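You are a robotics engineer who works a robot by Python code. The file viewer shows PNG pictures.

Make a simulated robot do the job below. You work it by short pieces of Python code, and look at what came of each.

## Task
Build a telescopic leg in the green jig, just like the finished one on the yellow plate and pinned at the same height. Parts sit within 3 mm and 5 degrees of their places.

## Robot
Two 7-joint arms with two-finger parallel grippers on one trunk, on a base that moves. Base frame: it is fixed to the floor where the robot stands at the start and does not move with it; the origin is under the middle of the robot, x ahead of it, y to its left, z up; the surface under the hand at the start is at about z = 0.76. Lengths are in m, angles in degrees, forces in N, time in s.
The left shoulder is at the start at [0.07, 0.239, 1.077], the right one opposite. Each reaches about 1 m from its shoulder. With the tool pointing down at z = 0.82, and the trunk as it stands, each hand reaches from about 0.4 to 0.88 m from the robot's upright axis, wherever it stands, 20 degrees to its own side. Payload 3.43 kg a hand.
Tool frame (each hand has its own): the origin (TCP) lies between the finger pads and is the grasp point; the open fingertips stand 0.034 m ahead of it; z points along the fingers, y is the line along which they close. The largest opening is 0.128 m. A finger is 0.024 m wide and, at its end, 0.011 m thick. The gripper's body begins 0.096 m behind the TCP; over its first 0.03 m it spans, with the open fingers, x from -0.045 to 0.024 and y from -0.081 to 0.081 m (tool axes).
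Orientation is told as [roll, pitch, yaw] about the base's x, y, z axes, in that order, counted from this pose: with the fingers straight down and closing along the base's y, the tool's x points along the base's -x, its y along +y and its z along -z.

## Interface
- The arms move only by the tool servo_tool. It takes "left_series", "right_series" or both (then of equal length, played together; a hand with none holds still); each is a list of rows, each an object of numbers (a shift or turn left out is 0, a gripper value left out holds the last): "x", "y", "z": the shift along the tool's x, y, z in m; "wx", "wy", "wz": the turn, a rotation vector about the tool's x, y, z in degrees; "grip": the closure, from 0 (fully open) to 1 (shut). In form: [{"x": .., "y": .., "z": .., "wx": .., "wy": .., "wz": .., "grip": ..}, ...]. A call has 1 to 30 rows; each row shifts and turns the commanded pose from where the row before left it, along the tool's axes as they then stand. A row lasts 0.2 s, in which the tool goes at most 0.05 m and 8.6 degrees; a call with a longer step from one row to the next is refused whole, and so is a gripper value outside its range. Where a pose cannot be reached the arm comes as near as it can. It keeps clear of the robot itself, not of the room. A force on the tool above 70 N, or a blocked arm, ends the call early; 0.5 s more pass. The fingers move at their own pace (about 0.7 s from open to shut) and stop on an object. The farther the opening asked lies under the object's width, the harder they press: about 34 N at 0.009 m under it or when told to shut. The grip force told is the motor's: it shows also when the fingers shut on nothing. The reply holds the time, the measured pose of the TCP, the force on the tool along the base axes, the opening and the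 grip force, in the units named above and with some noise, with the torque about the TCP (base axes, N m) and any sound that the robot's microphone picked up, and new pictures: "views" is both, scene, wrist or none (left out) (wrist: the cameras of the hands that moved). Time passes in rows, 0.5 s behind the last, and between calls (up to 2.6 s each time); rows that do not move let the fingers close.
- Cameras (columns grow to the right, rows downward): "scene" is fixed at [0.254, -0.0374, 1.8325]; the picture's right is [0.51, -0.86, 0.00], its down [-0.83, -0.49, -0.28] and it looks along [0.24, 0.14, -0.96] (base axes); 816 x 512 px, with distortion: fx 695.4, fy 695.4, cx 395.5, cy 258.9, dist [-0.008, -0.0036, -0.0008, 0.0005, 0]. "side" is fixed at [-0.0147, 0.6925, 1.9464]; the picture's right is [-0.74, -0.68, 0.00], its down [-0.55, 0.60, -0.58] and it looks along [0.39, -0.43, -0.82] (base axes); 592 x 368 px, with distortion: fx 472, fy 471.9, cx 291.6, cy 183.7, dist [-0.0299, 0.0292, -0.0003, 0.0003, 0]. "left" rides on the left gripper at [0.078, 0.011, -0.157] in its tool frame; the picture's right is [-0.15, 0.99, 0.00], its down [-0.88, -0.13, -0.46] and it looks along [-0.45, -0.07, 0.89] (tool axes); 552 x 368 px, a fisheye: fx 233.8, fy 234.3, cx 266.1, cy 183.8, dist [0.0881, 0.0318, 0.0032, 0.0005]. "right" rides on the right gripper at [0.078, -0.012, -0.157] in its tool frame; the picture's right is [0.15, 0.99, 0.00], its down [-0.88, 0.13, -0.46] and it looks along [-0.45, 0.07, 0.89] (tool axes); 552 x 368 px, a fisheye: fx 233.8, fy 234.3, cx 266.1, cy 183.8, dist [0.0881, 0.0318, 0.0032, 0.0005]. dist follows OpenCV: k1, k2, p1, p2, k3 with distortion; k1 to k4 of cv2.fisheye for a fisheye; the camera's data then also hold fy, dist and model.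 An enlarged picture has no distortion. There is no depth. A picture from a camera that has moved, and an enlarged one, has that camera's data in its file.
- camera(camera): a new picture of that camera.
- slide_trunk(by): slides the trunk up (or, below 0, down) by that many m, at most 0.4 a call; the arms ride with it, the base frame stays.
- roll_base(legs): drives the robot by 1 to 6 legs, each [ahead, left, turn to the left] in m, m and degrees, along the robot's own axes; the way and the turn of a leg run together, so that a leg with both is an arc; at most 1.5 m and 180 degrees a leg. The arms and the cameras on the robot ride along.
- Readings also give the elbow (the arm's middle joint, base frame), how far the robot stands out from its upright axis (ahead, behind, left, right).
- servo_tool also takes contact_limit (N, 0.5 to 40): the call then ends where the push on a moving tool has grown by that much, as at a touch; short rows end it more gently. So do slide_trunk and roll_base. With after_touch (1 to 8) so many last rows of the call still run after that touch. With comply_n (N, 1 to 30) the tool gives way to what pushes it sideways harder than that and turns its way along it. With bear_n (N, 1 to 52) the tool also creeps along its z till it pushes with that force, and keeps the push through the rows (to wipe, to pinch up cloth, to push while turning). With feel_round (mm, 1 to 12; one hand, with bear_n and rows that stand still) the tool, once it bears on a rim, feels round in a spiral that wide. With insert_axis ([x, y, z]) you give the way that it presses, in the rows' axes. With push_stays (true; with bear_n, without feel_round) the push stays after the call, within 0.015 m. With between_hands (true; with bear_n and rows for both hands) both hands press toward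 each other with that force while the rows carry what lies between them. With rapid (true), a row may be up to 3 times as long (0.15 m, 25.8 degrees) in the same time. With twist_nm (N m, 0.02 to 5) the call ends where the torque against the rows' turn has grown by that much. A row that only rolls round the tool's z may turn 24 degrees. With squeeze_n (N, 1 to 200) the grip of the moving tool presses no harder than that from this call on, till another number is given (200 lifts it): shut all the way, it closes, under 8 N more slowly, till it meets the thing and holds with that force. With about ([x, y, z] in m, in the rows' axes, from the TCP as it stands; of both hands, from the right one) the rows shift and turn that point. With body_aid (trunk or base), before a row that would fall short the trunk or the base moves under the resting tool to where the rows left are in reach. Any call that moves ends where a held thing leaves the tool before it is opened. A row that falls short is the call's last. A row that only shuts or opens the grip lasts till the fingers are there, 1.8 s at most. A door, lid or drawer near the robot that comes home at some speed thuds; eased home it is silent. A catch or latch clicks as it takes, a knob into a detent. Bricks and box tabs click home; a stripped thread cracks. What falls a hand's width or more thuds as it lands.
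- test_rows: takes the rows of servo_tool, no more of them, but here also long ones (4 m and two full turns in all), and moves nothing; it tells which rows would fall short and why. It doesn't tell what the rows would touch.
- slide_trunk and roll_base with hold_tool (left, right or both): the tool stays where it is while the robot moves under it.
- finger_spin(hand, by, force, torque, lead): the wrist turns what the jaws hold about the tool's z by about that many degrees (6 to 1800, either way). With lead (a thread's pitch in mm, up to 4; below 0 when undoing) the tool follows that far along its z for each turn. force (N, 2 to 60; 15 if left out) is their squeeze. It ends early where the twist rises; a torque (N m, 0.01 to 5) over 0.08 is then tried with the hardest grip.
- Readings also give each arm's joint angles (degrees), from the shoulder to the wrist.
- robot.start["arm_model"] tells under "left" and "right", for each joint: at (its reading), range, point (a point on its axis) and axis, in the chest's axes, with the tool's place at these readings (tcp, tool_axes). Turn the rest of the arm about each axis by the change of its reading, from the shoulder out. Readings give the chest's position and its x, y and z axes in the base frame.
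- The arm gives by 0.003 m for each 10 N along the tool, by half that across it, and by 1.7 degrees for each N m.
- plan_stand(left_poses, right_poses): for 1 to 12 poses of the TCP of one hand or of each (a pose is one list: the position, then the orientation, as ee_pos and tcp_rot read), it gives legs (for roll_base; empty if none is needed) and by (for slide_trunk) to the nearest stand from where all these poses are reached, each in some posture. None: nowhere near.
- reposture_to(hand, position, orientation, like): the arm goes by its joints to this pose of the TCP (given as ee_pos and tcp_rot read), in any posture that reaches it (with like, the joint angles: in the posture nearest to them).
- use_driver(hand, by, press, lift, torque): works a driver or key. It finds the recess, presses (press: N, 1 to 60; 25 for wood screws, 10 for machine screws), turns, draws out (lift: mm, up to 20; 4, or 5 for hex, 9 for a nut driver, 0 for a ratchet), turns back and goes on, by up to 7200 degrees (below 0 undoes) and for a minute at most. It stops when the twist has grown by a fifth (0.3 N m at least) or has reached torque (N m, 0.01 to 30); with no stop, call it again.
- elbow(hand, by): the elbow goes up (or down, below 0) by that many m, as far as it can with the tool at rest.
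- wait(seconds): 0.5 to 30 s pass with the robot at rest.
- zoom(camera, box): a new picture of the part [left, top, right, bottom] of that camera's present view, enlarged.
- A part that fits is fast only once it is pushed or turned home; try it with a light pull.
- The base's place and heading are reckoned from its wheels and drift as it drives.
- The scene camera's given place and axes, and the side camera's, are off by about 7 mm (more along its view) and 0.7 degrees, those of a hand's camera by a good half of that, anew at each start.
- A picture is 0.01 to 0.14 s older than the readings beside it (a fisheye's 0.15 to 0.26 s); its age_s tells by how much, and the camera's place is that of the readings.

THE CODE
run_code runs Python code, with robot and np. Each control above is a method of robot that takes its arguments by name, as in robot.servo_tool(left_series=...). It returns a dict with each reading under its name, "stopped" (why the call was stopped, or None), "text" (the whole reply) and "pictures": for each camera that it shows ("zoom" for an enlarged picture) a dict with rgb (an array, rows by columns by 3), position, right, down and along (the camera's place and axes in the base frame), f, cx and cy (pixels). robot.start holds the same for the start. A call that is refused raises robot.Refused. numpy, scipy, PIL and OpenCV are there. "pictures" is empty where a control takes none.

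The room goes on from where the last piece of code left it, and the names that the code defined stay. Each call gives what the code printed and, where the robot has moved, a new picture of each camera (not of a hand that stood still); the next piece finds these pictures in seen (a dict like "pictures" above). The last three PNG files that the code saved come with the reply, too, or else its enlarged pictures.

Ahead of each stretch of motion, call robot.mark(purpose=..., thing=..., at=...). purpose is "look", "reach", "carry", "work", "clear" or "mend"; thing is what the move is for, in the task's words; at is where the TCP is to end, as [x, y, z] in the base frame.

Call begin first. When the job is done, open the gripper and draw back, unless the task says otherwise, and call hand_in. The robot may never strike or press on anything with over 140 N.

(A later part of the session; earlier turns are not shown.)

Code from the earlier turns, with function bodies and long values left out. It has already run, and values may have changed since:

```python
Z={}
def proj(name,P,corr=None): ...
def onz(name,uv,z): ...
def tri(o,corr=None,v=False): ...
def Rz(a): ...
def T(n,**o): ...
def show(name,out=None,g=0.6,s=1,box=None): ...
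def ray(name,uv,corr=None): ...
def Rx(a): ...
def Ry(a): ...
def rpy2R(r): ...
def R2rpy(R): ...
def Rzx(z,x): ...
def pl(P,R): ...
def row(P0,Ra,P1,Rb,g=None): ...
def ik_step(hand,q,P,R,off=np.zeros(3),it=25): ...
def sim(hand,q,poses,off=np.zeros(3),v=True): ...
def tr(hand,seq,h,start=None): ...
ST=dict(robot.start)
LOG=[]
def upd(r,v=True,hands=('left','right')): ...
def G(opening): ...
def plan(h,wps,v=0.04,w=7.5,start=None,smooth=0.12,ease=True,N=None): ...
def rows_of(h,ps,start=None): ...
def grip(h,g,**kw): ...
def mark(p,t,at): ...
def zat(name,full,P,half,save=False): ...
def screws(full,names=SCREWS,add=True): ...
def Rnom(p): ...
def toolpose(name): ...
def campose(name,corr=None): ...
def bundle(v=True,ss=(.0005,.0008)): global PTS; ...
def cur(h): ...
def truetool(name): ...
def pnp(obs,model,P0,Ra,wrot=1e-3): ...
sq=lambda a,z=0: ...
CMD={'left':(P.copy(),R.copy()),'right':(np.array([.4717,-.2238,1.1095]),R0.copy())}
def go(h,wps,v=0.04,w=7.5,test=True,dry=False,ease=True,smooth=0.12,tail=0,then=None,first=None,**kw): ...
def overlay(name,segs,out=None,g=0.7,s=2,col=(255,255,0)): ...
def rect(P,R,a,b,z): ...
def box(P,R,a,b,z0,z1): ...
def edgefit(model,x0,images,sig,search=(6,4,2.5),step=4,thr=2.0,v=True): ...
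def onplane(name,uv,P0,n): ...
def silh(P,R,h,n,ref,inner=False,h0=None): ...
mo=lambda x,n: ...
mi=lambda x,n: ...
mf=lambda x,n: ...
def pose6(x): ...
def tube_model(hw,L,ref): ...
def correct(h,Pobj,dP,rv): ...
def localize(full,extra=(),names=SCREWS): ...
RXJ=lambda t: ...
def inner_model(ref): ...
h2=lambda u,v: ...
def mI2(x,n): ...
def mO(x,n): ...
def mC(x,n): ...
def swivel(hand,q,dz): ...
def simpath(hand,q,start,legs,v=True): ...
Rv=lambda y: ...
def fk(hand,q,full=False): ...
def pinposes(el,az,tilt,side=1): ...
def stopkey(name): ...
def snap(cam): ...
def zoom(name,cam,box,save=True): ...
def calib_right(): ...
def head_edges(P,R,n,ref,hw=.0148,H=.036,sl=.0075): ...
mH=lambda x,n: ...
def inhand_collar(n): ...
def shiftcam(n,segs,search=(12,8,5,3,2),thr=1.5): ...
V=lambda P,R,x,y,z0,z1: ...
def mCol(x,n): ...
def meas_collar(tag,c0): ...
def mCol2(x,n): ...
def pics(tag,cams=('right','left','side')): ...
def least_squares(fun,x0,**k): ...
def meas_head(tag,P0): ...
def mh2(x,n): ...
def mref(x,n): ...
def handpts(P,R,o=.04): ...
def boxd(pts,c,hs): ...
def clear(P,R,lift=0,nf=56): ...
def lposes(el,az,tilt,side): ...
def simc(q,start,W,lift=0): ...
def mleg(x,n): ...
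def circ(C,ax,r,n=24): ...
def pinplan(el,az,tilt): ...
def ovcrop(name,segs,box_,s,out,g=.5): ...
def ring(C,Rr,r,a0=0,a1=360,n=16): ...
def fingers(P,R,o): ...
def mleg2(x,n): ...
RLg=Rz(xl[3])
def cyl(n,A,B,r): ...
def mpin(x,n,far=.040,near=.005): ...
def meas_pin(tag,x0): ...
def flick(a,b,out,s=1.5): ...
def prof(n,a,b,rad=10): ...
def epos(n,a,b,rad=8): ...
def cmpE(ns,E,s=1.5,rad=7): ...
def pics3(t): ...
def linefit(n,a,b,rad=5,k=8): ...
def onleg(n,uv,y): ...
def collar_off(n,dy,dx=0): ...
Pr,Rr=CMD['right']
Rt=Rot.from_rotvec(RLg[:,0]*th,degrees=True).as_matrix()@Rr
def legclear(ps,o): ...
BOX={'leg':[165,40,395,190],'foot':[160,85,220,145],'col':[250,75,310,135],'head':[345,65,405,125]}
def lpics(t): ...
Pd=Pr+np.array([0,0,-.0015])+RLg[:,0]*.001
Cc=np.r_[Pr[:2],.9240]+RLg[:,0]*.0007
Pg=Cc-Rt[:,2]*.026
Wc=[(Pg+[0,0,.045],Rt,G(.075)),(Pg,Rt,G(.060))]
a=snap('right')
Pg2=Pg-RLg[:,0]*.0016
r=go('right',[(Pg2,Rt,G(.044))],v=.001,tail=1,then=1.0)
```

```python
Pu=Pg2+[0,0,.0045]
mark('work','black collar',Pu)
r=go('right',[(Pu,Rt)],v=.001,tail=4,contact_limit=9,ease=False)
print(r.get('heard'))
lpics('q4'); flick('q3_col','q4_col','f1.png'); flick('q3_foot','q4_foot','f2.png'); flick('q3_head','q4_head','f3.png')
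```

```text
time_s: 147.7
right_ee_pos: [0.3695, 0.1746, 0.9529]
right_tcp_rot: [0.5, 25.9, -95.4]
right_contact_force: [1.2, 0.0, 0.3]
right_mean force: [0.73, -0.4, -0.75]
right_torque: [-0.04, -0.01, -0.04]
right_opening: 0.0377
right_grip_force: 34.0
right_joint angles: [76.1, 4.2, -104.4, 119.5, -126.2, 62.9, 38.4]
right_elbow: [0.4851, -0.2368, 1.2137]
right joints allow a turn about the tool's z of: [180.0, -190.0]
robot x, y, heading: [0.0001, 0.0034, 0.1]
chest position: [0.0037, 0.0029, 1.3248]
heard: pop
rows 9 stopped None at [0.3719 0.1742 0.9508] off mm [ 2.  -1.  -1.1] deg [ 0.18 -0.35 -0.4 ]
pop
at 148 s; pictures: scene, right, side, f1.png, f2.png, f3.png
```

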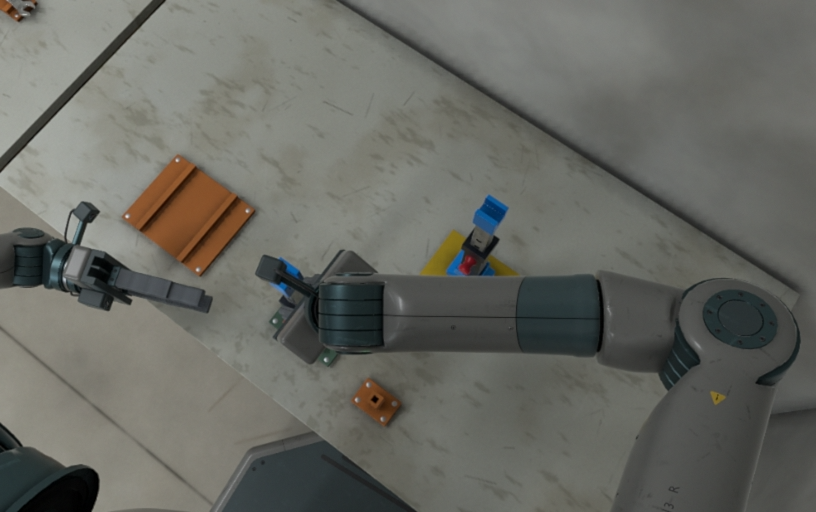

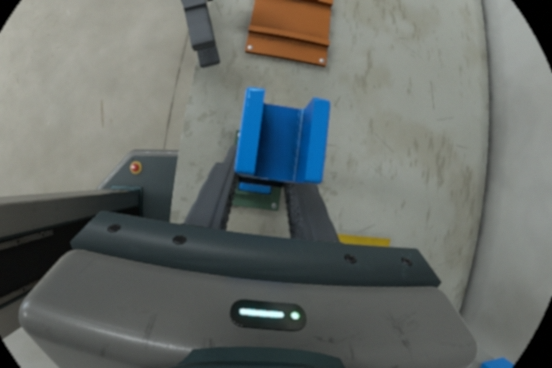

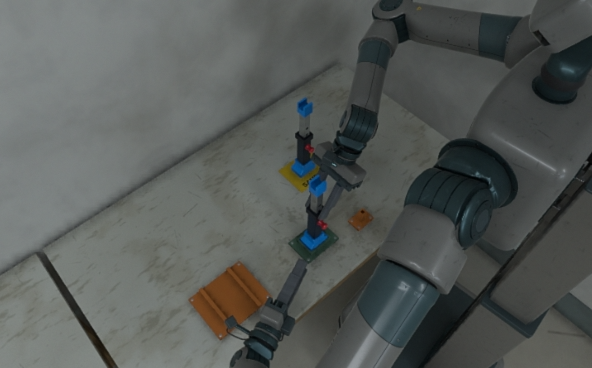

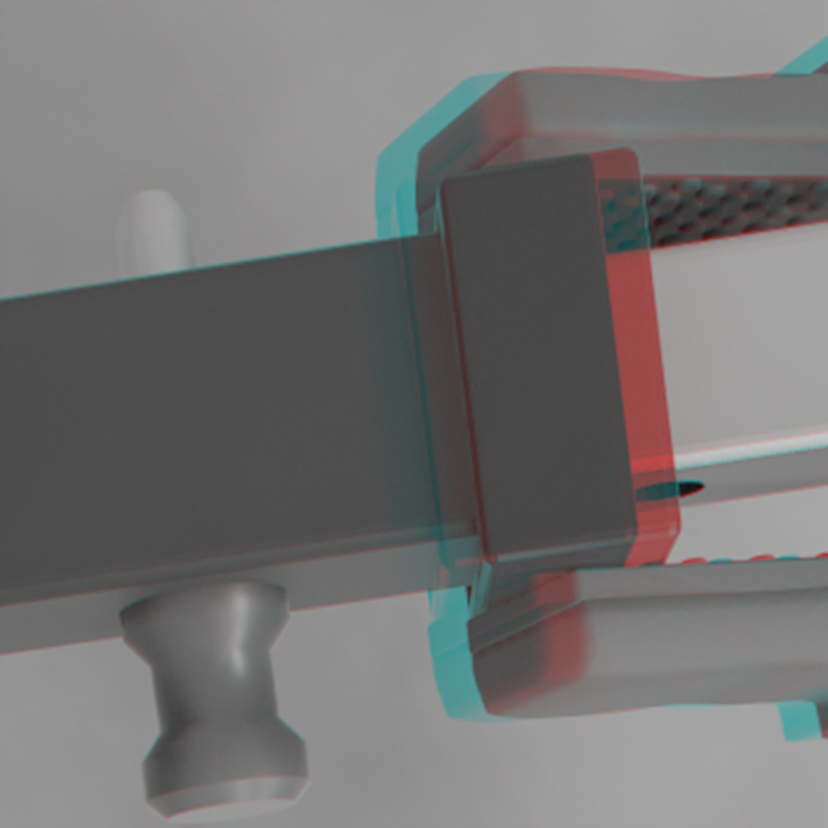

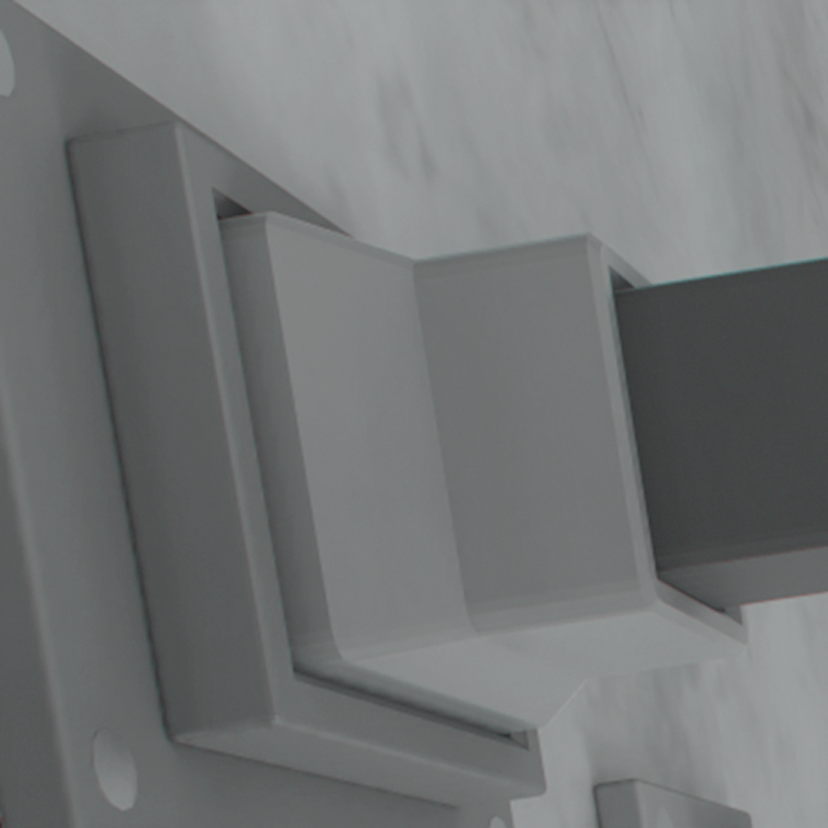

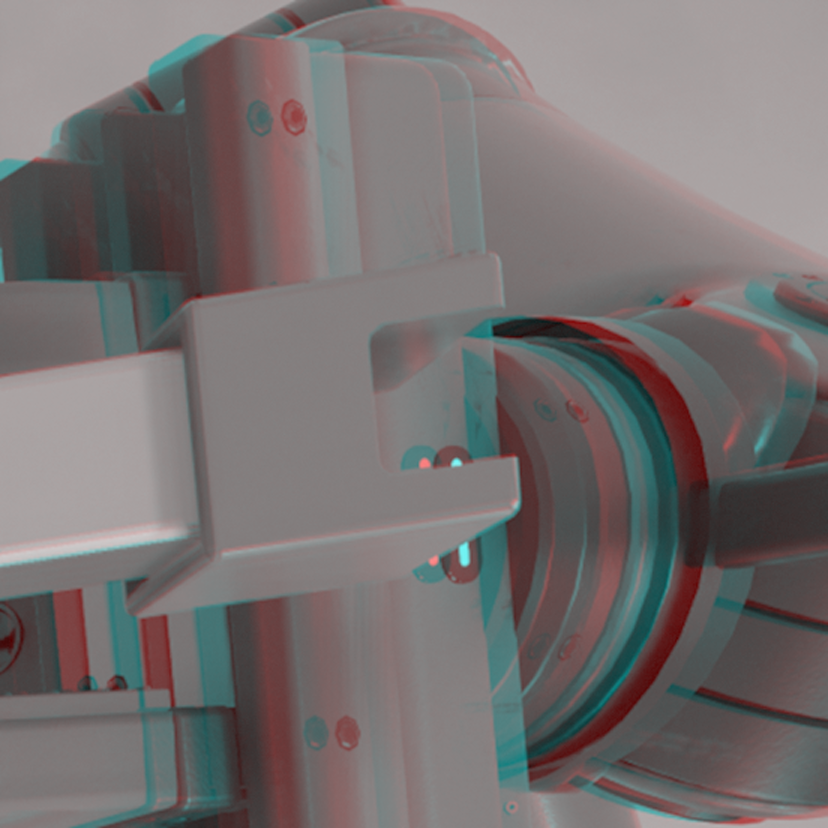

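```python
ks=[k for k in Z if not k.startswith(('jf','jn','pf','pn','tf','tn','v'))]
print(ks)
for k in ks:
    if k.endswith('_left') and k.startswith(('c','col')):
        try:
            P,R=toolpose(k); print(k,P,R2rpy(R))
        except Exception as e: print(k,e)
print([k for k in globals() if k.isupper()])
```

```text
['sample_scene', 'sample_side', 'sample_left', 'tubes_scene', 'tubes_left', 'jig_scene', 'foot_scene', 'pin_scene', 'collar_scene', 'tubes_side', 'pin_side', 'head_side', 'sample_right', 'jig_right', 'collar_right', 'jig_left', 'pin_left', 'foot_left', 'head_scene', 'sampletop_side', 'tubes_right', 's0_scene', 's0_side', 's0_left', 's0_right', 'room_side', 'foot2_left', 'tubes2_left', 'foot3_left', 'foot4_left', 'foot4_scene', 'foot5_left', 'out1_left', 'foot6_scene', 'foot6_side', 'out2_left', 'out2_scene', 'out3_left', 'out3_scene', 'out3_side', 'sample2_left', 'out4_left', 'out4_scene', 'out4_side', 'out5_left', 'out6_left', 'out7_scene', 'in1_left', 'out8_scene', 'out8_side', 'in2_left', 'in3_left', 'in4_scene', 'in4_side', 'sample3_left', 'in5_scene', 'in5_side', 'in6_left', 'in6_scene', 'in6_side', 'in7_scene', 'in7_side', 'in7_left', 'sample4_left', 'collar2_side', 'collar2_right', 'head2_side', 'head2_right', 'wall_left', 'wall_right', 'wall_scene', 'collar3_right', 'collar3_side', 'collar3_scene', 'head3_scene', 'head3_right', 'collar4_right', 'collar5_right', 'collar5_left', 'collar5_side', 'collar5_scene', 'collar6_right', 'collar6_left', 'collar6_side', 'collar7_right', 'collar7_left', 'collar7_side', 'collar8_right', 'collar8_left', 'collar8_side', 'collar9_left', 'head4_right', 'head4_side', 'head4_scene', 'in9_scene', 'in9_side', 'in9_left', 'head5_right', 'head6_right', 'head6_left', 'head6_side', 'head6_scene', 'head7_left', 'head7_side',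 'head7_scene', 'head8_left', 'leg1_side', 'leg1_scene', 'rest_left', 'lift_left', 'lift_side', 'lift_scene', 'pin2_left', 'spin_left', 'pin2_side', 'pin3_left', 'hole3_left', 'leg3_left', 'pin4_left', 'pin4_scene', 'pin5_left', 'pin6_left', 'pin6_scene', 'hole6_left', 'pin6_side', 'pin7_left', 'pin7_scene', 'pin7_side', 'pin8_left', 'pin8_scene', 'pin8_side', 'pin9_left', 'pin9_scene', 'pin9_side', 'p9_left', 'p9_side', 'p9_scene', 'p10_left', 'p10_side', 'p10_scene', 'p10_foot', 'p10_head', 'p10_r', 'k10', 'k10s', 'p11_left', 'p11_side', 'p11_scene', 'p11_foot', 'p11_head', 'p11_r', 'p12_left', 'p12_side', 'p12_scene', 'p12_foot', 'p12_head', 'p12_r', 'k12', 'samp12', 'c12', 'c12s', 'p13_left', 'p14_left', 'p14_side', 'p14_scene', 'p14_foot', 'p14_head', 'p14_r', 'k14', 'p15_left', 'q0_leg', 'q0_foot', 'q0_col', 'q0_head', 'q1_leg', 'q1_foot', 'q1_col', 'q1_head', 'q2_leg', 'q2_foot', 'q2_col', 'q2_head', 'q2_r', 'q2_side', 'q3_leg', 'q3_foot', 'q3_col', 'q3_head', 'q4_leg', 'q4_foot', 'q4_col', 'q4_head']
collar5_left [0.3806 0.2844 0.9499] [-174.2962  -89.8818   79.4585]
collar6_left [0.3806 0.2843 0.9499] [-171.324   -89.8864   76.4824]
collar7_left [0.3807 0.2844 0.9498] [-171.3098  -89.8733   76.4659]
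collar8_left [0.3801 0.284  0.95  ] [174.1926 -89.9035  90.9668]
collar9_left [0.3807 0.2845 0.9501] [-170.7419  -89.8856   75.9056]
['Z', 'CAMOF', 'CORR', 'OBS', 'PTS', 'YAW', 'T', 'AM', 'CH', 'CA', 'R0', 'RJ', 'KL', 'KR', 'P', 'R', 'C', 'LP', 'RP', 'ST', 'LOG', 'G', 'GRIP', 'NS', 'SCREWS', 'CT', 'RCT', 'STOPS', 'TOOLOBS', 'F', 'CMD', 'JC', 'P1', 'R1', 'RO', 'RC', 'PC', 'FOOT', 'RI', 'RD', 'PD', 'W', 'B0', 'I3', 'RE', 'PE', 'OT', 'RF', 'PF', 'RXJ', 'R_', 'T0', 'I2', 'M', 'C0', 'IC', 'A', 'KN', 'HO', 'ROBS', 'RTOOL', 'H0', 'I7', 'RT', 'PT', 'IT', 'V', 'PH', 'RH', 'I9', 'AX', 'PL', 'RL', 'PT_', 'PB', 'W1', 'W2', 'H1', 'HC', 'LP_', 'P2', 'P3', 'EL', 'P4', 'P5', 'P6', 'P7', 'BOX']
at 148 s; pictures: none, as the robot has not moved
```

```python
print(len(LOG),type(LOG[0]))
for i,e in enumerate(LOG):
    if isinstance(e,dict):
        print(i,e.get('time_s'),'L',e.get('left_ee_pos'),e.get('left_mean force',e.get('left_contact_force')),e.get('left_opening'),'R',e.get('right_ee_pos'),e.get('right_mean force',e.get('right_contact_force')),e.get('right_opening'),e.get('heard'),'STOP' if e.get('stopped') else '')
    else: print(i,str(e)[:300])
```

```text
58 <class 'dict'>
0 4.3 L [0.5422, 0.2646, 1.0524] [-0.1, 0.3, 0.0] 0.1277 R [0.4715, -0.2241, 1.1094] [0.6, 0.2, 0.1] 0.128 None 
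1 7.3 L [0.5282, 0.1603, 0.861] [0.0, 0.2, 0.2] 0.0651 R [0.4724, -0.2247, 1.1093] [-0.9, -0.8, -0.1] 0.128 None 
2 7.8 L [0.5282, 0.1603, 0.8611] [0.42, 0.2, 0.17] 0.0651 R [0.4724, -0.2247, 1.1093] [-0.27, -0.11, -0.07] 0.128 None 
3 8.3 L [0.5282, 0.1603, 0.8611] [-0.38, 0.66, -0.32] 0.0651 R [0.4724, -0.2247, 1.1094] [-0.17, 0.22, -0.25] 0.128 None 
4 10.5 L [0.5309, 0.1657, 0.821] [-0.5, 0.1, -0.5] 0.0392 R [0.4724, -0.2247, 1.1094] [0.0, 0.7, 0.5] 0.128 None 
5 14.2 L [0.3721, 0.1864, 0.8457] [-0.4, 0.1, -0.5] 0.0392 R [0.4724, -0.2245, 1.1094] [-0.2, 0.2, -0.3] 0.128 None 
6 16.5 L [0.3705, 0.1879, 0.8291] [1.4, -0.5, -1.8] 0.0392 R [0.4726, -0.2246, 1.1092] [0.1, 0.6, -0.2] 0.128 None STOP
7 17.0 L [0.3703, 0.1874, 0.8293] [0.25, 0.29, -0.08] 0.0557 R [0.4724, -0.2245, 1.1095] [0.1, 0.16, -0.02] 0.128 None 
8 20.0 L [0.3924, 0.512, 0.8488] [0.2, 1.0, -0.6] 0.0557 R [0.4717, -0.2226, 1.1098] [-0.5, -0.3, -0.2] 0.128 None 
9 22.1 L [0.3922, 0.5118, 0.8051] [-0.4, 1.6, 0.3] 0.03 R [0.4717, -0.2224, 1.1098] [-1.2, -0.3, 0.1] 0.128 None 
10 27.5 L [0.3738, 0.1975, 0.9377] [0.0, -0.1, -2.7] 0.03 R [0.4719, -0.2231, 1.1096] [-0.1, -1.0, 0.7] 0.128 None 
11 29.0 L [0.3749, 0.1974, 0.9331] [0.8, 0.4, -3.0] 0.03 R [0.4721, -0.2229, 1.1095] [-0.5, 0.0, -0.6] 0.128 None STOP
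12 34.0 L [0.3722, 0.1972, 0.9004] [-0.5, 0.6, 0.6] 0.03 R [0.4719, -0.223, 1.1097] [0.4, -0.3, -0.1] 0.128 snap STOP
13 35.9 L [0.373, 0.1973, 0.9053] [0.17, 0.43, -3.49] 0.03 R [0.4719, -0.2229, 1.1097] [0.14, -0.11, 0.15] 0.128 None 
14 37.8 L [0.3719, 0.1967, 0.901] [0.7, -0.8, 0.0] 0.0518 R [0.4721, -0.2232, 1.11] [1.0, 0.3, -1.3] 0.128 None 
15 41.5 L [0.4489, 0.3847, 0.8073] [0.0, -0.7, 0.3] 0.0518 R [0.4721, -0.2231, 1.1101] [-0.2, -0.2, 0.0] 0.128 None 
16 42.0 L [0.4488, 0.3847, 0.8073] [-0.36, 0.17, 0.34] 0.0214 R [0.472, -0.223, 1.1101] [-0.47, -0.28, -0.02] 0.128 None 
17 43.5 L [0.4491, 0.3845, 0.8621] [0.4, -0.2, -1.6] 0.0215 R [0.4721, -0.2228, 1.1101] [0.5, -0.1, 0.8] 0.128 None 
18 46.6 L [0.3739, 0.2018, 1.1099] [0.4, 0.2, -1.6] 0.0215 R [0.4721, -0.2228, 1.1101] [-0.1, 0.9, 0.5] 0.128 None 
19 49.5 L [0.3733, 0.2033, 1.0826] [-0.7, 0.9, -2.3] 0.0215 R [0.4721, -0.2228, 1.1101] [-0.6, 0.6, 0.8] 0.128 None 
20 56.2 L [0.374, 0.2049, 0.9494] [-0.8, 0.4, 1.4] 0.0215 R [0.4722, -0.223, 1.1099] [0.4, -0.2, -0.6] 0.128 None STOP
21 56.7 L [0.3727, 0.2045, 0.9487] [-0.47, 0.43, -0.03] 0.0498 R [0.4722, -0.2231, 1.1101] [-0.02, -0.3, 0.02] 0.128 None 
22 58.3 L [0.3783, 0.2832, 0.9482] [-0.1, -0.6, -0.5] 0.0498 R [0.4721, -0.2229, 1.1101] [0.1, 0.4, -0.3] 0.128 None 
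23 60.3 L [0.3804, 0.2839, 0.9486] [0.6, 0.6, -1.0] 0.0498 R [0.4728, -0.2231, 1.1093] [-0.8, 0.6, -0.1] 0.128 None 
24 63.4 L [0.3796, 0.2829, 0.9482] [-0.3, -0.3, -0.1] 0.0498 R [0.5111, -0.3404, 0.8319] [-0.4, 0.4, 0.6] 0.065 None 
25 65.7 L [0.3796, 0.283, 0.9482] [-0.4, -0.7, 0.1] 0.0498 R [0.5136, -0.3356, 0.7999] [0.2, -0.3, -0.5] 0.0374 None 
26 70.5 L [0.3798, 0.284, 0.9477] [-0.1, 0.1, 0.2] 0.0498 R [0.3681, 0.1858, 1.008] [-0.3, -0.1, -0.7] 0.0374 None 
27 72.4 L [0.3798, 0.2839, 0.9477] [0.4, 1.5, -0.2] 0.0498 R [0.3707, 0.1856, 0.9902] [-0.1, 0.5, 0.5] 0.0374 None 
28 74.6 L [0.3799, 0.2839, 0.9476] [-0.1, 0.3, -0.8] 0.0498 R [0.3717, 0.1876, 0.9822] [-0.6, -0.4, 0.7] 0.0374 None STOP
29 78.9 L [0.3793, 0.2836, 0.9478] [0.2, 0.3, -0.4] 0.0498 R [0.3718, 0.187, 0.9539] [-0.8, -2.2, 17.4] 0.0374 snap 
30 80.4 L [0.3799, 0.2841, 0.9479] [-0.07, 0.22, 0.26] 0.0498 R [0.3723, 0.1867, 0.9573] [-0.19, 0.01, -5.59] 0.0374 None 
31 81.7 L [0.3797, 0.2839, 0.9477] [0.0, 0.1, 0.2] 0.0498 R [0.375, 0.186, 0.9542] [0.5, 0.3, -0.1] 0.0581 None 
32 86.5 L [0.3797, 0.2839, 0.9477] [0.4, -0.7, -0.4] 0.0498 R [0.6973, -0.2591, 0.8446] [0.0, -0.2, -0.1] 0.0581 None 
33 89.4 L [0.3798, 0.2838, 0.9478] [0.6, 0.7, -0.4] 0.0498 R [0.6957, -0.259, 0.8068] [0.3, 1.1, -0.1] 0.0292 None 
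34 93.6 L [0.3798, 0.2839, 0.9477] [0.4, 0.7, 0.5] 0.0498 R [0.3732, 0.1873, 1.0161] [0.2, 0.0, -0.5] 0.0292 None 
35 95.6 L [0.3796, 0.2838, 0.9478] [0.1, 0.1, -1.1] 0.0498 R [0.372, 0.1861, 1.0046] [0.0, -0.6, 6.4] 0.0292 None 
36 99.0 L [0.3802, 0.2839, 0.9478] [-0.3, 1.0, -0.5] 0.0498 R [0.3729, 0.1861, 0.9925] [0.1, -2.0, 0.4] 0.0292 snap STOP
37 100.0 L [0.3798, 0.2839, 0.9478] [-0.03, 0.03, -0.24] 0.0498 R [0.3726, 0.186, 0.9925] [-0.25, -1.56, 0.28] 0.0292 None 
38 104.2 L [0.3799, 0.2839, 0.9477] [0.04, 0.37, -0.28] 0.0498 R [0.3701, 0.185, 1.0669] [0.25, -0.05, -2.3] 0.0292 None 
39 107.3 L [0.2823, 0.0798, 0.867] [0.6, -0.2, -0.3] 0.044 R [0.37, 0.1849, 1.067] [-0.2, 0.0, -1.5] 0.0292 None 
40 109.0 L [0.2986, 0.0596, 0.8332] [-0.2, 0.9, -0.3] 0.044 R [0.3701, 0.185, 1.0669] [0.4, 0.3, -2.6] 0.0292 None 
41 109.7 L [0.2989, 0.0594, 0.8337] [-0.1, -0.3, 0.2] 0.0169 R [0.37, 0.185, 1.0669] [0.2, 0.3, -2.1] 0.0292 None 
42 112.4 L [0.3004, 0.0604, 0.8838] [0.2, -0.2, -0.8] 0.0169 R [0.37, 0.185, 1.0669] [0.6, 0.2, -2.4] 0.0292 None 
43 116.6 L [0.2866, 0.2174, 0.8906] [-0.4, 0.3, 0.3] 0.0169 R [0.3702, 0.185, 1.0669] [1.5, -1.1, -2.4] 0.0292 None 
44 118.2 L [0.292, 0.2182, 0.8911] [0.3, -0.4, -0.4] 0.0169 R [0.3701, 0.185, 1.0669] [0.2, 0.4, -1.8] 0.0292 None 
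45 119.6 L [0.2968, 0.2174, 0.8895] [-0.7, -0.2, 0.6] 0.0169 R [0.3701, 0.185, 1.0669] [0.1, -0.6, -1.6] 0.0292 None 
46 124.4 L [0.335, 0.2144, 0.8898] [-1.0, -0.22, 0.27] 0.0169 R [0.3701, 0.185, 1.0669] [0.48, -0.38, -1.79] 0.0292 None 
47 127.2 L [0.3363, 0.2132, 0.8911] [-11.16, 4.65, 1.85] 0.0169 R [0.3724, 0.1843, 1.068] [4.48, -1.26, -1.97] 0.0292 pop 
48 129.5 L [0.3368, 0.2135, 0.8907] [-0.32, 0.6, -0.05] 0.0169 R [0.3693, 0.1847, 1.0673] [0.45, 0.17, -2.16] 0.0292 snap 
49 131.0 L [0.3335, 0.2138, 0.8906] [0.5, 0.95, -0.41] 0.0169 R [0.3693, 0.1847, 1.0674] [0.58, -0.28, -1.73] 0.0292 None 
50 133.0 L [0.328, 0.2146, 0.8901] [-0.2, 0.18, 0.57] 0.0166 R [0.3692, 0.1846, 1.0673] [0.7, -0.03, -2.15] 0.0292 None 
51 135.8 L [0.333, 0.2151, 0.8896] [-5.29, -0.15, 0.26] 0.0166 R [0.3696, 0.1847, 1.0674] [2.38, -0.08, -2.38] 0.0292 None 
52 137.5 L [0.3329, 0.2148, 0.8898] [-1.9, 0.46, -0.28] 0.0294 R [0.3693, 0.1847, 1.0674] [1.58, -0.51, -1.97] 0.0292 None 
53 139.6 L [0.2972, 0.3387, 0.8897] [0.0, -0.4, -0.5] 0.0294 R [0.3693, 0.1847, 1.0673] [0.0, 0.0, -2.3] 0.0292 None 
54 141.3 L [0.2971, 0.3385, 0.8897] [-0.1, 0.23, 0.22] 0.0294 R [0.3727, 0.1852, 1.0671] [0.2, -0.1, -0.3] 0.075 None 
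55 143.6 L [0.2971, 0.3384, 0.8898] [0.5, -0.2, 0.3] 0.0294 R [0.3732, 0.1736, 0.9476] [-0.4, 0.4, -0.4] 0.0617 None 
56 145.7 L [0.297, 0.3384, 0.8898] [-0.15, 0.17, 0.22] 0.0294 R [0.37, 0.1741, 0.9485] [-0.07, -0.41, -0.24] 0.0377 None 
57 147.7 L [0.2971, 0.3385, 0.8898] [0.18, -0.06, 0.06] 0.0294 R [0.3695, 0.1746, 0.9529] [0.73, -0.4, -0.75] 0.0377 pop
at 148 s; pictures: none, as the robot has not moved
```

```python
Pup=Pg2+[0,0,.017]+RLg[:,0]*.0004
Ph=Pg2+RLg[:,0]*.0004
Pp=Ph+[0,0,-.0058]+RLg[:,1]*.0005
mark('mend','black collar',Pup)
r=go('right',[(Pup,Rt)],v=.004,contact_limit=8)
print(r.get('heard'))
zoom('q5_col','left',BOX['col'],False); show('q5_col',g=.5,s=1.5)
if not r['stopped']:
    mark('work','black collar',Ph)
    r=go('right',[(Pp,Rt)],v=.0015,contact_limit=22,tail=3)
    print(r.get('heard'))
    lpics('q6'); flick('q3_col','q6_col','f1.png'); flick('q3_foot','q6_foot','f2.png')
```

```text
time_s: 149.3
right_ee_pos: [0.3709, 0.1747, 0.967]
right_tcp_rot: [0.5, 25.9, -95.4]
right_contact_force: [-0.5, 0.7, -0.3]
right_torque: [0.02, 0.02, 0.03]
right_opening: 0.0377
right_grip_force: 34.2
right_joint angles: [77.2, 4.3, -103.3, 120.2, -124.6, 63.6, 38.4]
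right_elbow: [0.4835, -0.2415, 1.2217]
right joints allow a turn about the tool's z of: [180.0, -200.0]
robot x, y, heading: [0.0001, 0.0034, 0.1]
chest position: [0.0035, 0.003, 1.3248]
rows 6 stopped None at [0.3724 0.175  0.9651] off mm [ 2.1 -0.1  0.7] deg [ 0.22 -0.34 -0.39]
None
time_s: 153.6
right_ee_pos: [0.3707, 0.1741, 0.9484]
right_tcp_rot: [0.2, 25.9, -95.4]
right_contact_force: [-1.1, -3.1, 14.6]
right_mean force: [-0.76, -3.56, 15.28]
right_torque: [-0.2, 0.16, 0.01]
right_opening: 0.0377
right_grip_force: 33.8
right_joint angles: [75.4, 4.3, -104.3, 118.7, -126.0, 62.8, 37.3]
right_elbow: [0.4875, -0.2423, 1.2051]
right joints allow a turn about the tool's z of: [180.0, -180.0]
robot x, y, heading: [0.0001, 0.0034, 0.1]
chest position: [0.002, 0.002, 1.3233]
heard: snap
rows 21 stopped None at [0.3711 0.1758 0.947 ] off mm [0.8 0.2 5.4] deg [ 0.08 -0.11 -0.26]
snap
at 154 s; pictures: scene, right, side, q5_col.png, f1.png, f2.png
```

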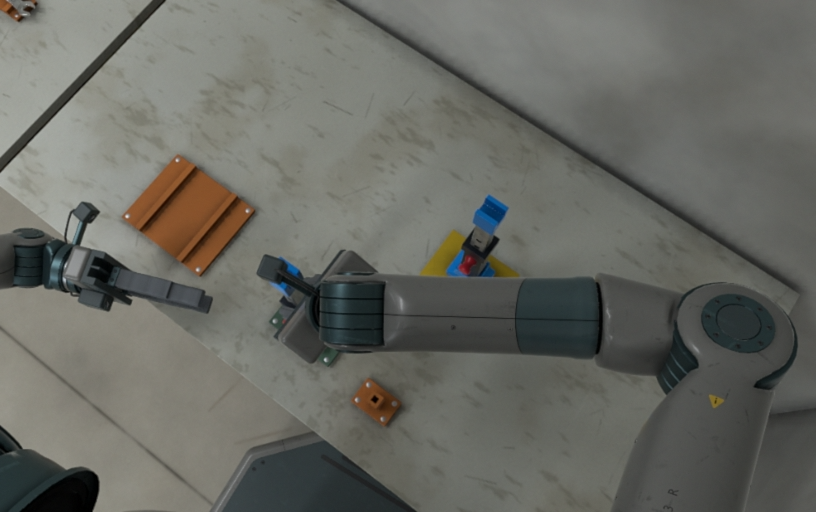

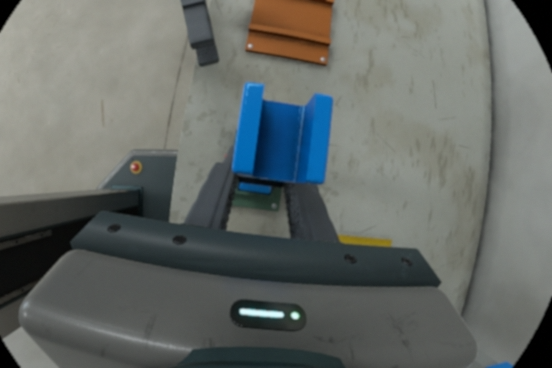

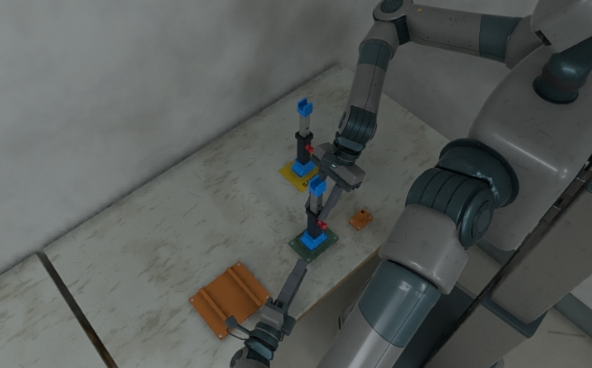

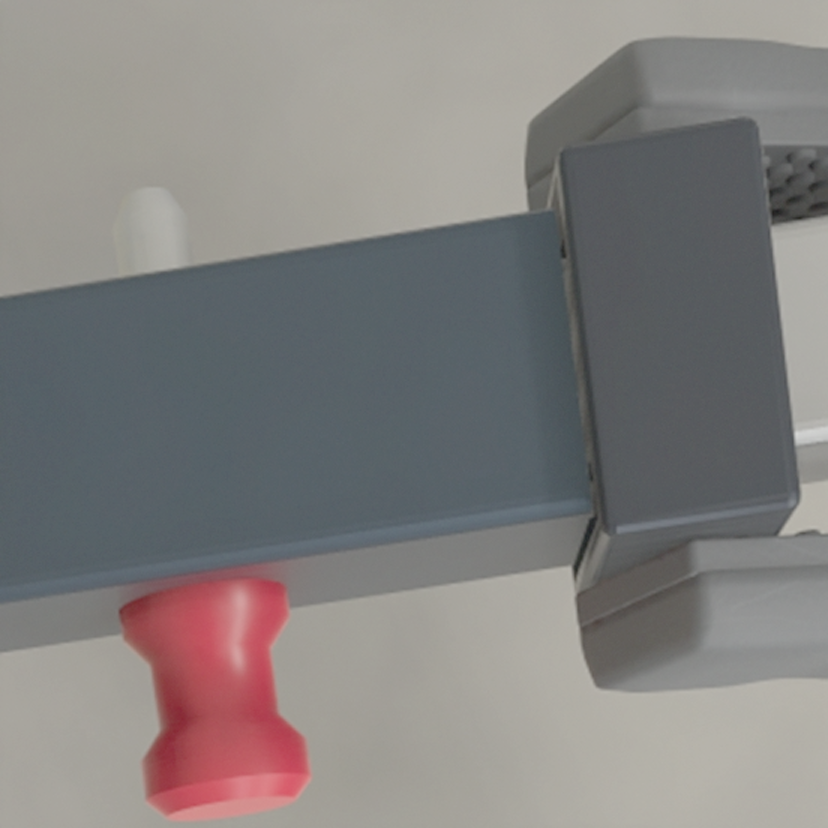

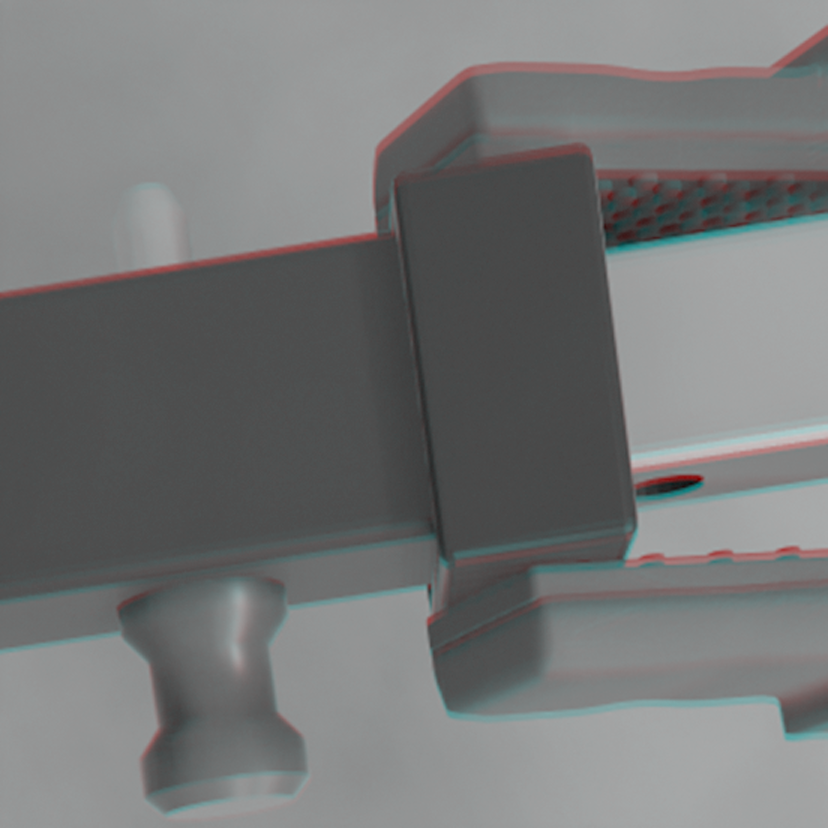

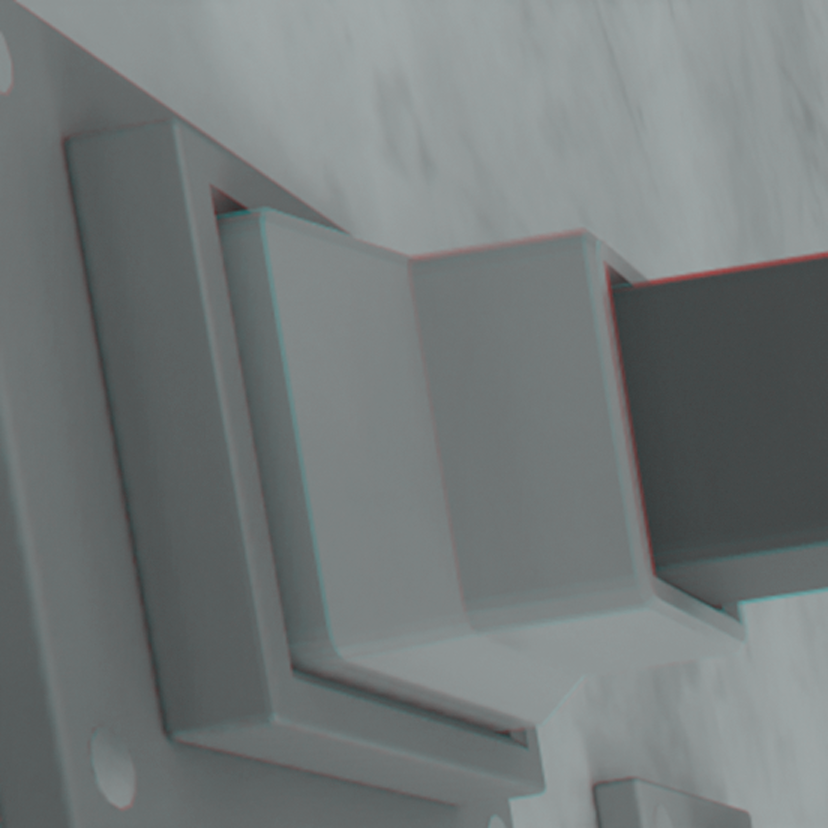

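```python
Pu=Pg2+[0,0,.004]
mark('work','black collar',Pu)
r=go('right',[(Pg2+[0,0,.0013],Rt)],v=.0015,tail=3)
print(r.get('heard'))
if not r.get('heard'):
    r=go('right',[(Pu,Rt)],v=.0007,tail=3,ease=False)
    print(r.get('heard'))
lpics('q7'); flick('q3_col','q7_col','f1.png'); flick('q3_foot','q7_foot','f2.png')
```

```text
time_s: 155.7
right_ee_pos: [0.3686, 0.1751, 0.9495]
right_tcp_rot: [0.5, 25.9, -95.5]
right_contact_force: [1.1, 0.0, -3.9]
right_mean force: [0.31, -0.57, -3.09]
right_torque: [-0.01, -0.01, 0.01]
right_opening: 0.0377
right_grip_force: 33.8
right_joint angles: [76.0, 4.1, -105.0, 119.2, -126.5, 62.5, 38.6]
right_elbow: [0.4853, -0.2367, 1.2123]
right joints allow a turn about the tool's z of: [180.0, -190.0]
robot x, y, heading: [0.0001, 0.0034, 0.1]
chest position: [0.0042, 0.0024, 1.3254]
rows 10 stopped None at [0.3714 0.1748 0.9485] off mm [ 1.5 -0.3 -0.2] deg [ 0.2  -0.3  -0.43]
None
time_s: 157.2
right_ee_pos: [0.3711, 0.1752, 0.9519]
right_tcp_rot: [0.1, 25.8, -95.5]
right_contact_force: [-1.6, 0.3, -5.7]
right_mean force: [-0.22, 0.05, -5.71]
right_torque: [-0.1, 0.09, -0.02]
right_opening: 0.0377
right_grip_force: 34.7
right_joint angles: [76.3, 4.2, -104.7, 119.2, -125.8, 62.4, 38.3]
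right_elbow: [0.4858, -0.2402, 1.2146]
right joints allow a turn about the tool's z of: [180.0, -190.0]
robot x, y, heading: [0.0001, 0.0034, 0.1]
chest position: [0.0043, 0.0026, 1.3255]
rows 7 stopped None at [0.3724 0.1747 0.9498] off mm [ 2.6 -0.4 -1.6] deg [ 0.05 -0.1  -0.43]
None
at 157 s; pictures: scene, right, side, f1.png, f2.png
```

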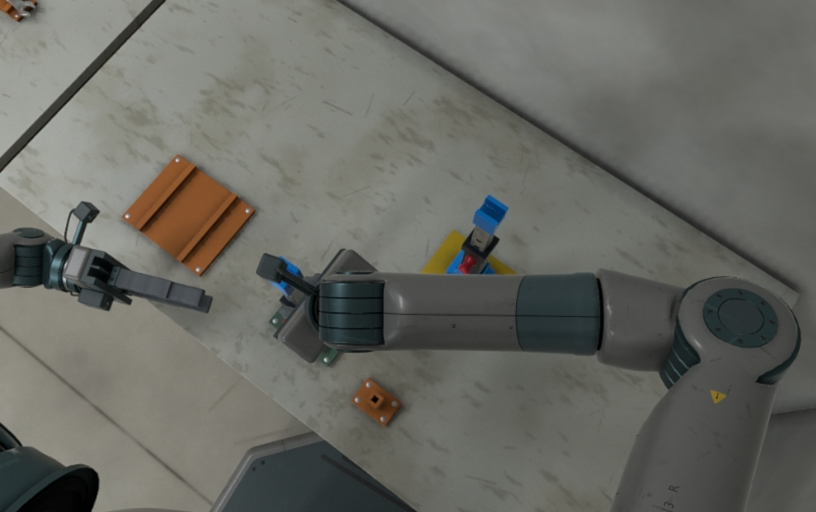

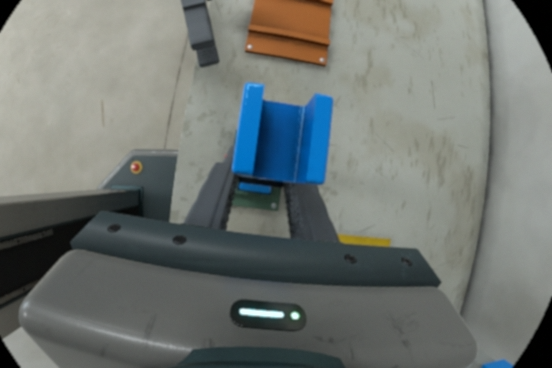

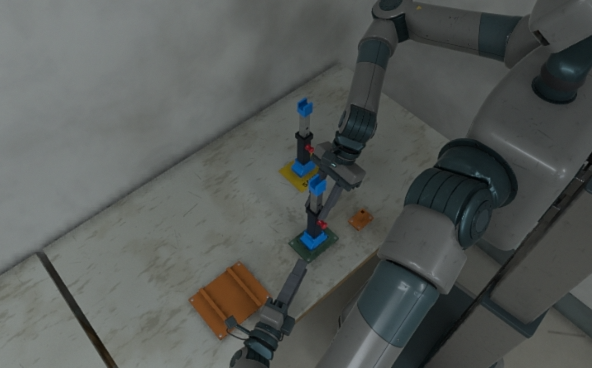

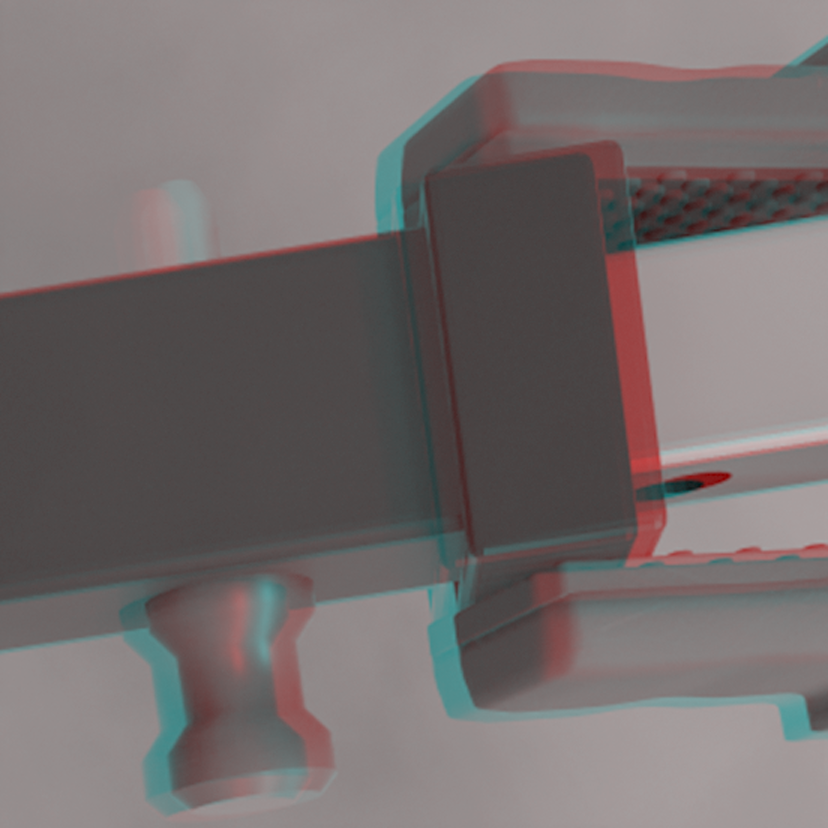

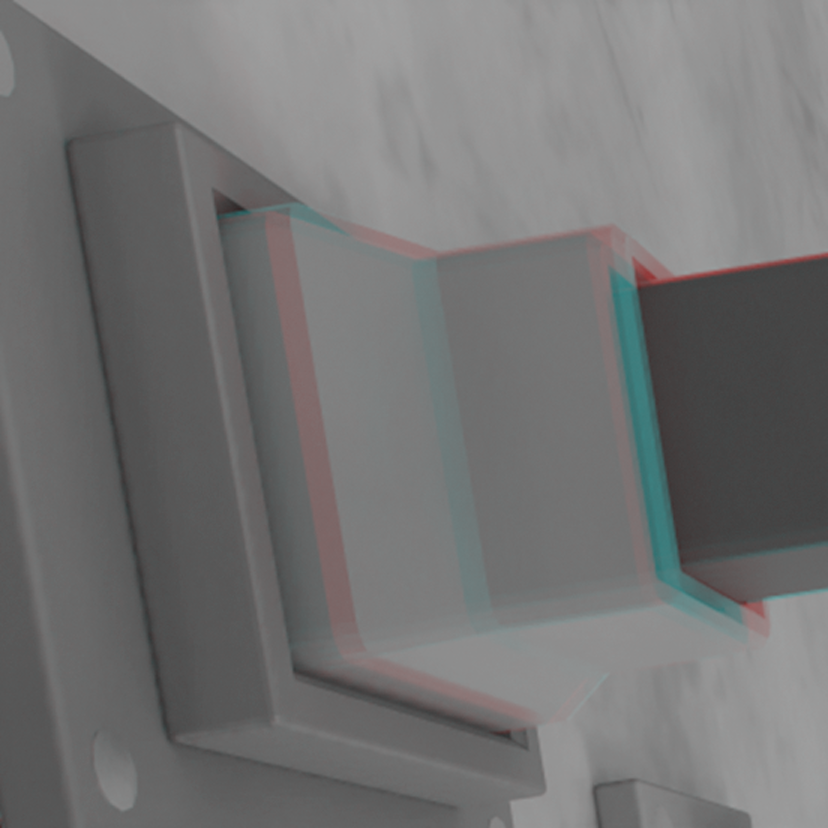

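```python
Pdn=Pg2+[0,0,-.0006]
mark('carry','telescopic leg',Pdn)
r=go('right',[(Pdn,Rt)],v=.0012,tail=2,then=G(.060))
print(r.get('heard'))
lpics('q8'); flick('q2_col','q8_col','f1.png'); flick('q2_foot','q8_foot','f2.png'); flick('q2_head','q8_head','f3.png')
Phd=Pg2+[0,0,.108]+RLg[:,0]*.0018
q1=simpath('right',ST['right_joint angles'],CMD['right'],[('head',[(Phd,Rt)])]); print(legclear(plan('right',[(Phd,Rt)],start=CMD['right']),.06))
Pend=Phd-RLg[:,1]*.14+RLg[:,0]*.04+[0,0,.10]
Wout=[(Phd-Rt[:,2]*.065,Rt),(Pend,Rt)]
simpath('right',q1,(Phd,Rt),[('out',Wout)]); print(legclear(plan('right',Wout,start=(Phd,Rt)),.06))
```

```text
time_s: 159.3
right_ee_pos: [0.3696, 0.1753, 0.9485]
right_tcp_rot: [0.4, 25.9, -95.4]
right_contact_force: [0.3, 0.3, 0.3]
right_mean force: [0.65, -0.14, 1.14]
right_torque: [-0.02, -0.02, 0.01]
right_opening: 0.0606
right_grip_force: 0.1
right_joint angles: [75.8, 4.2, -105.0, 119.0, -126.6, 62.4, 38.4]
right_elbow: [0.4854, -0.2397, 1.2116]
right joints allow a turn about the tool's z of: [180.0, -190.0]
robot x, y, heading: [0.0001, 0.0034, 0.1]
chest position: [0.0039, 0.0024, 1.3255]
rows 9 stopped None at [0.3707 0.1748 0.9457] off mm [ 0.9 -0.3 -1.1] deg [ 0.12 -0.3  -0.45]
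None
   head [  86.    4.  -96.  123. -113.   66.   39.] err 0.0 wall 0.437 elbow [ 0.5  -0.24  1.29]
[0.0135 0.024  0.0858]
   out [ 95.  27. -87. 136. -94.  67.  27.] err 0.0 wall 0.273 elbow [ 0.47 -0.4   1.36]
[0.0135 0.1321 0.1039]
at 159 s; pictures: scene, right, side, f1.png, f2.png, f3.png
```

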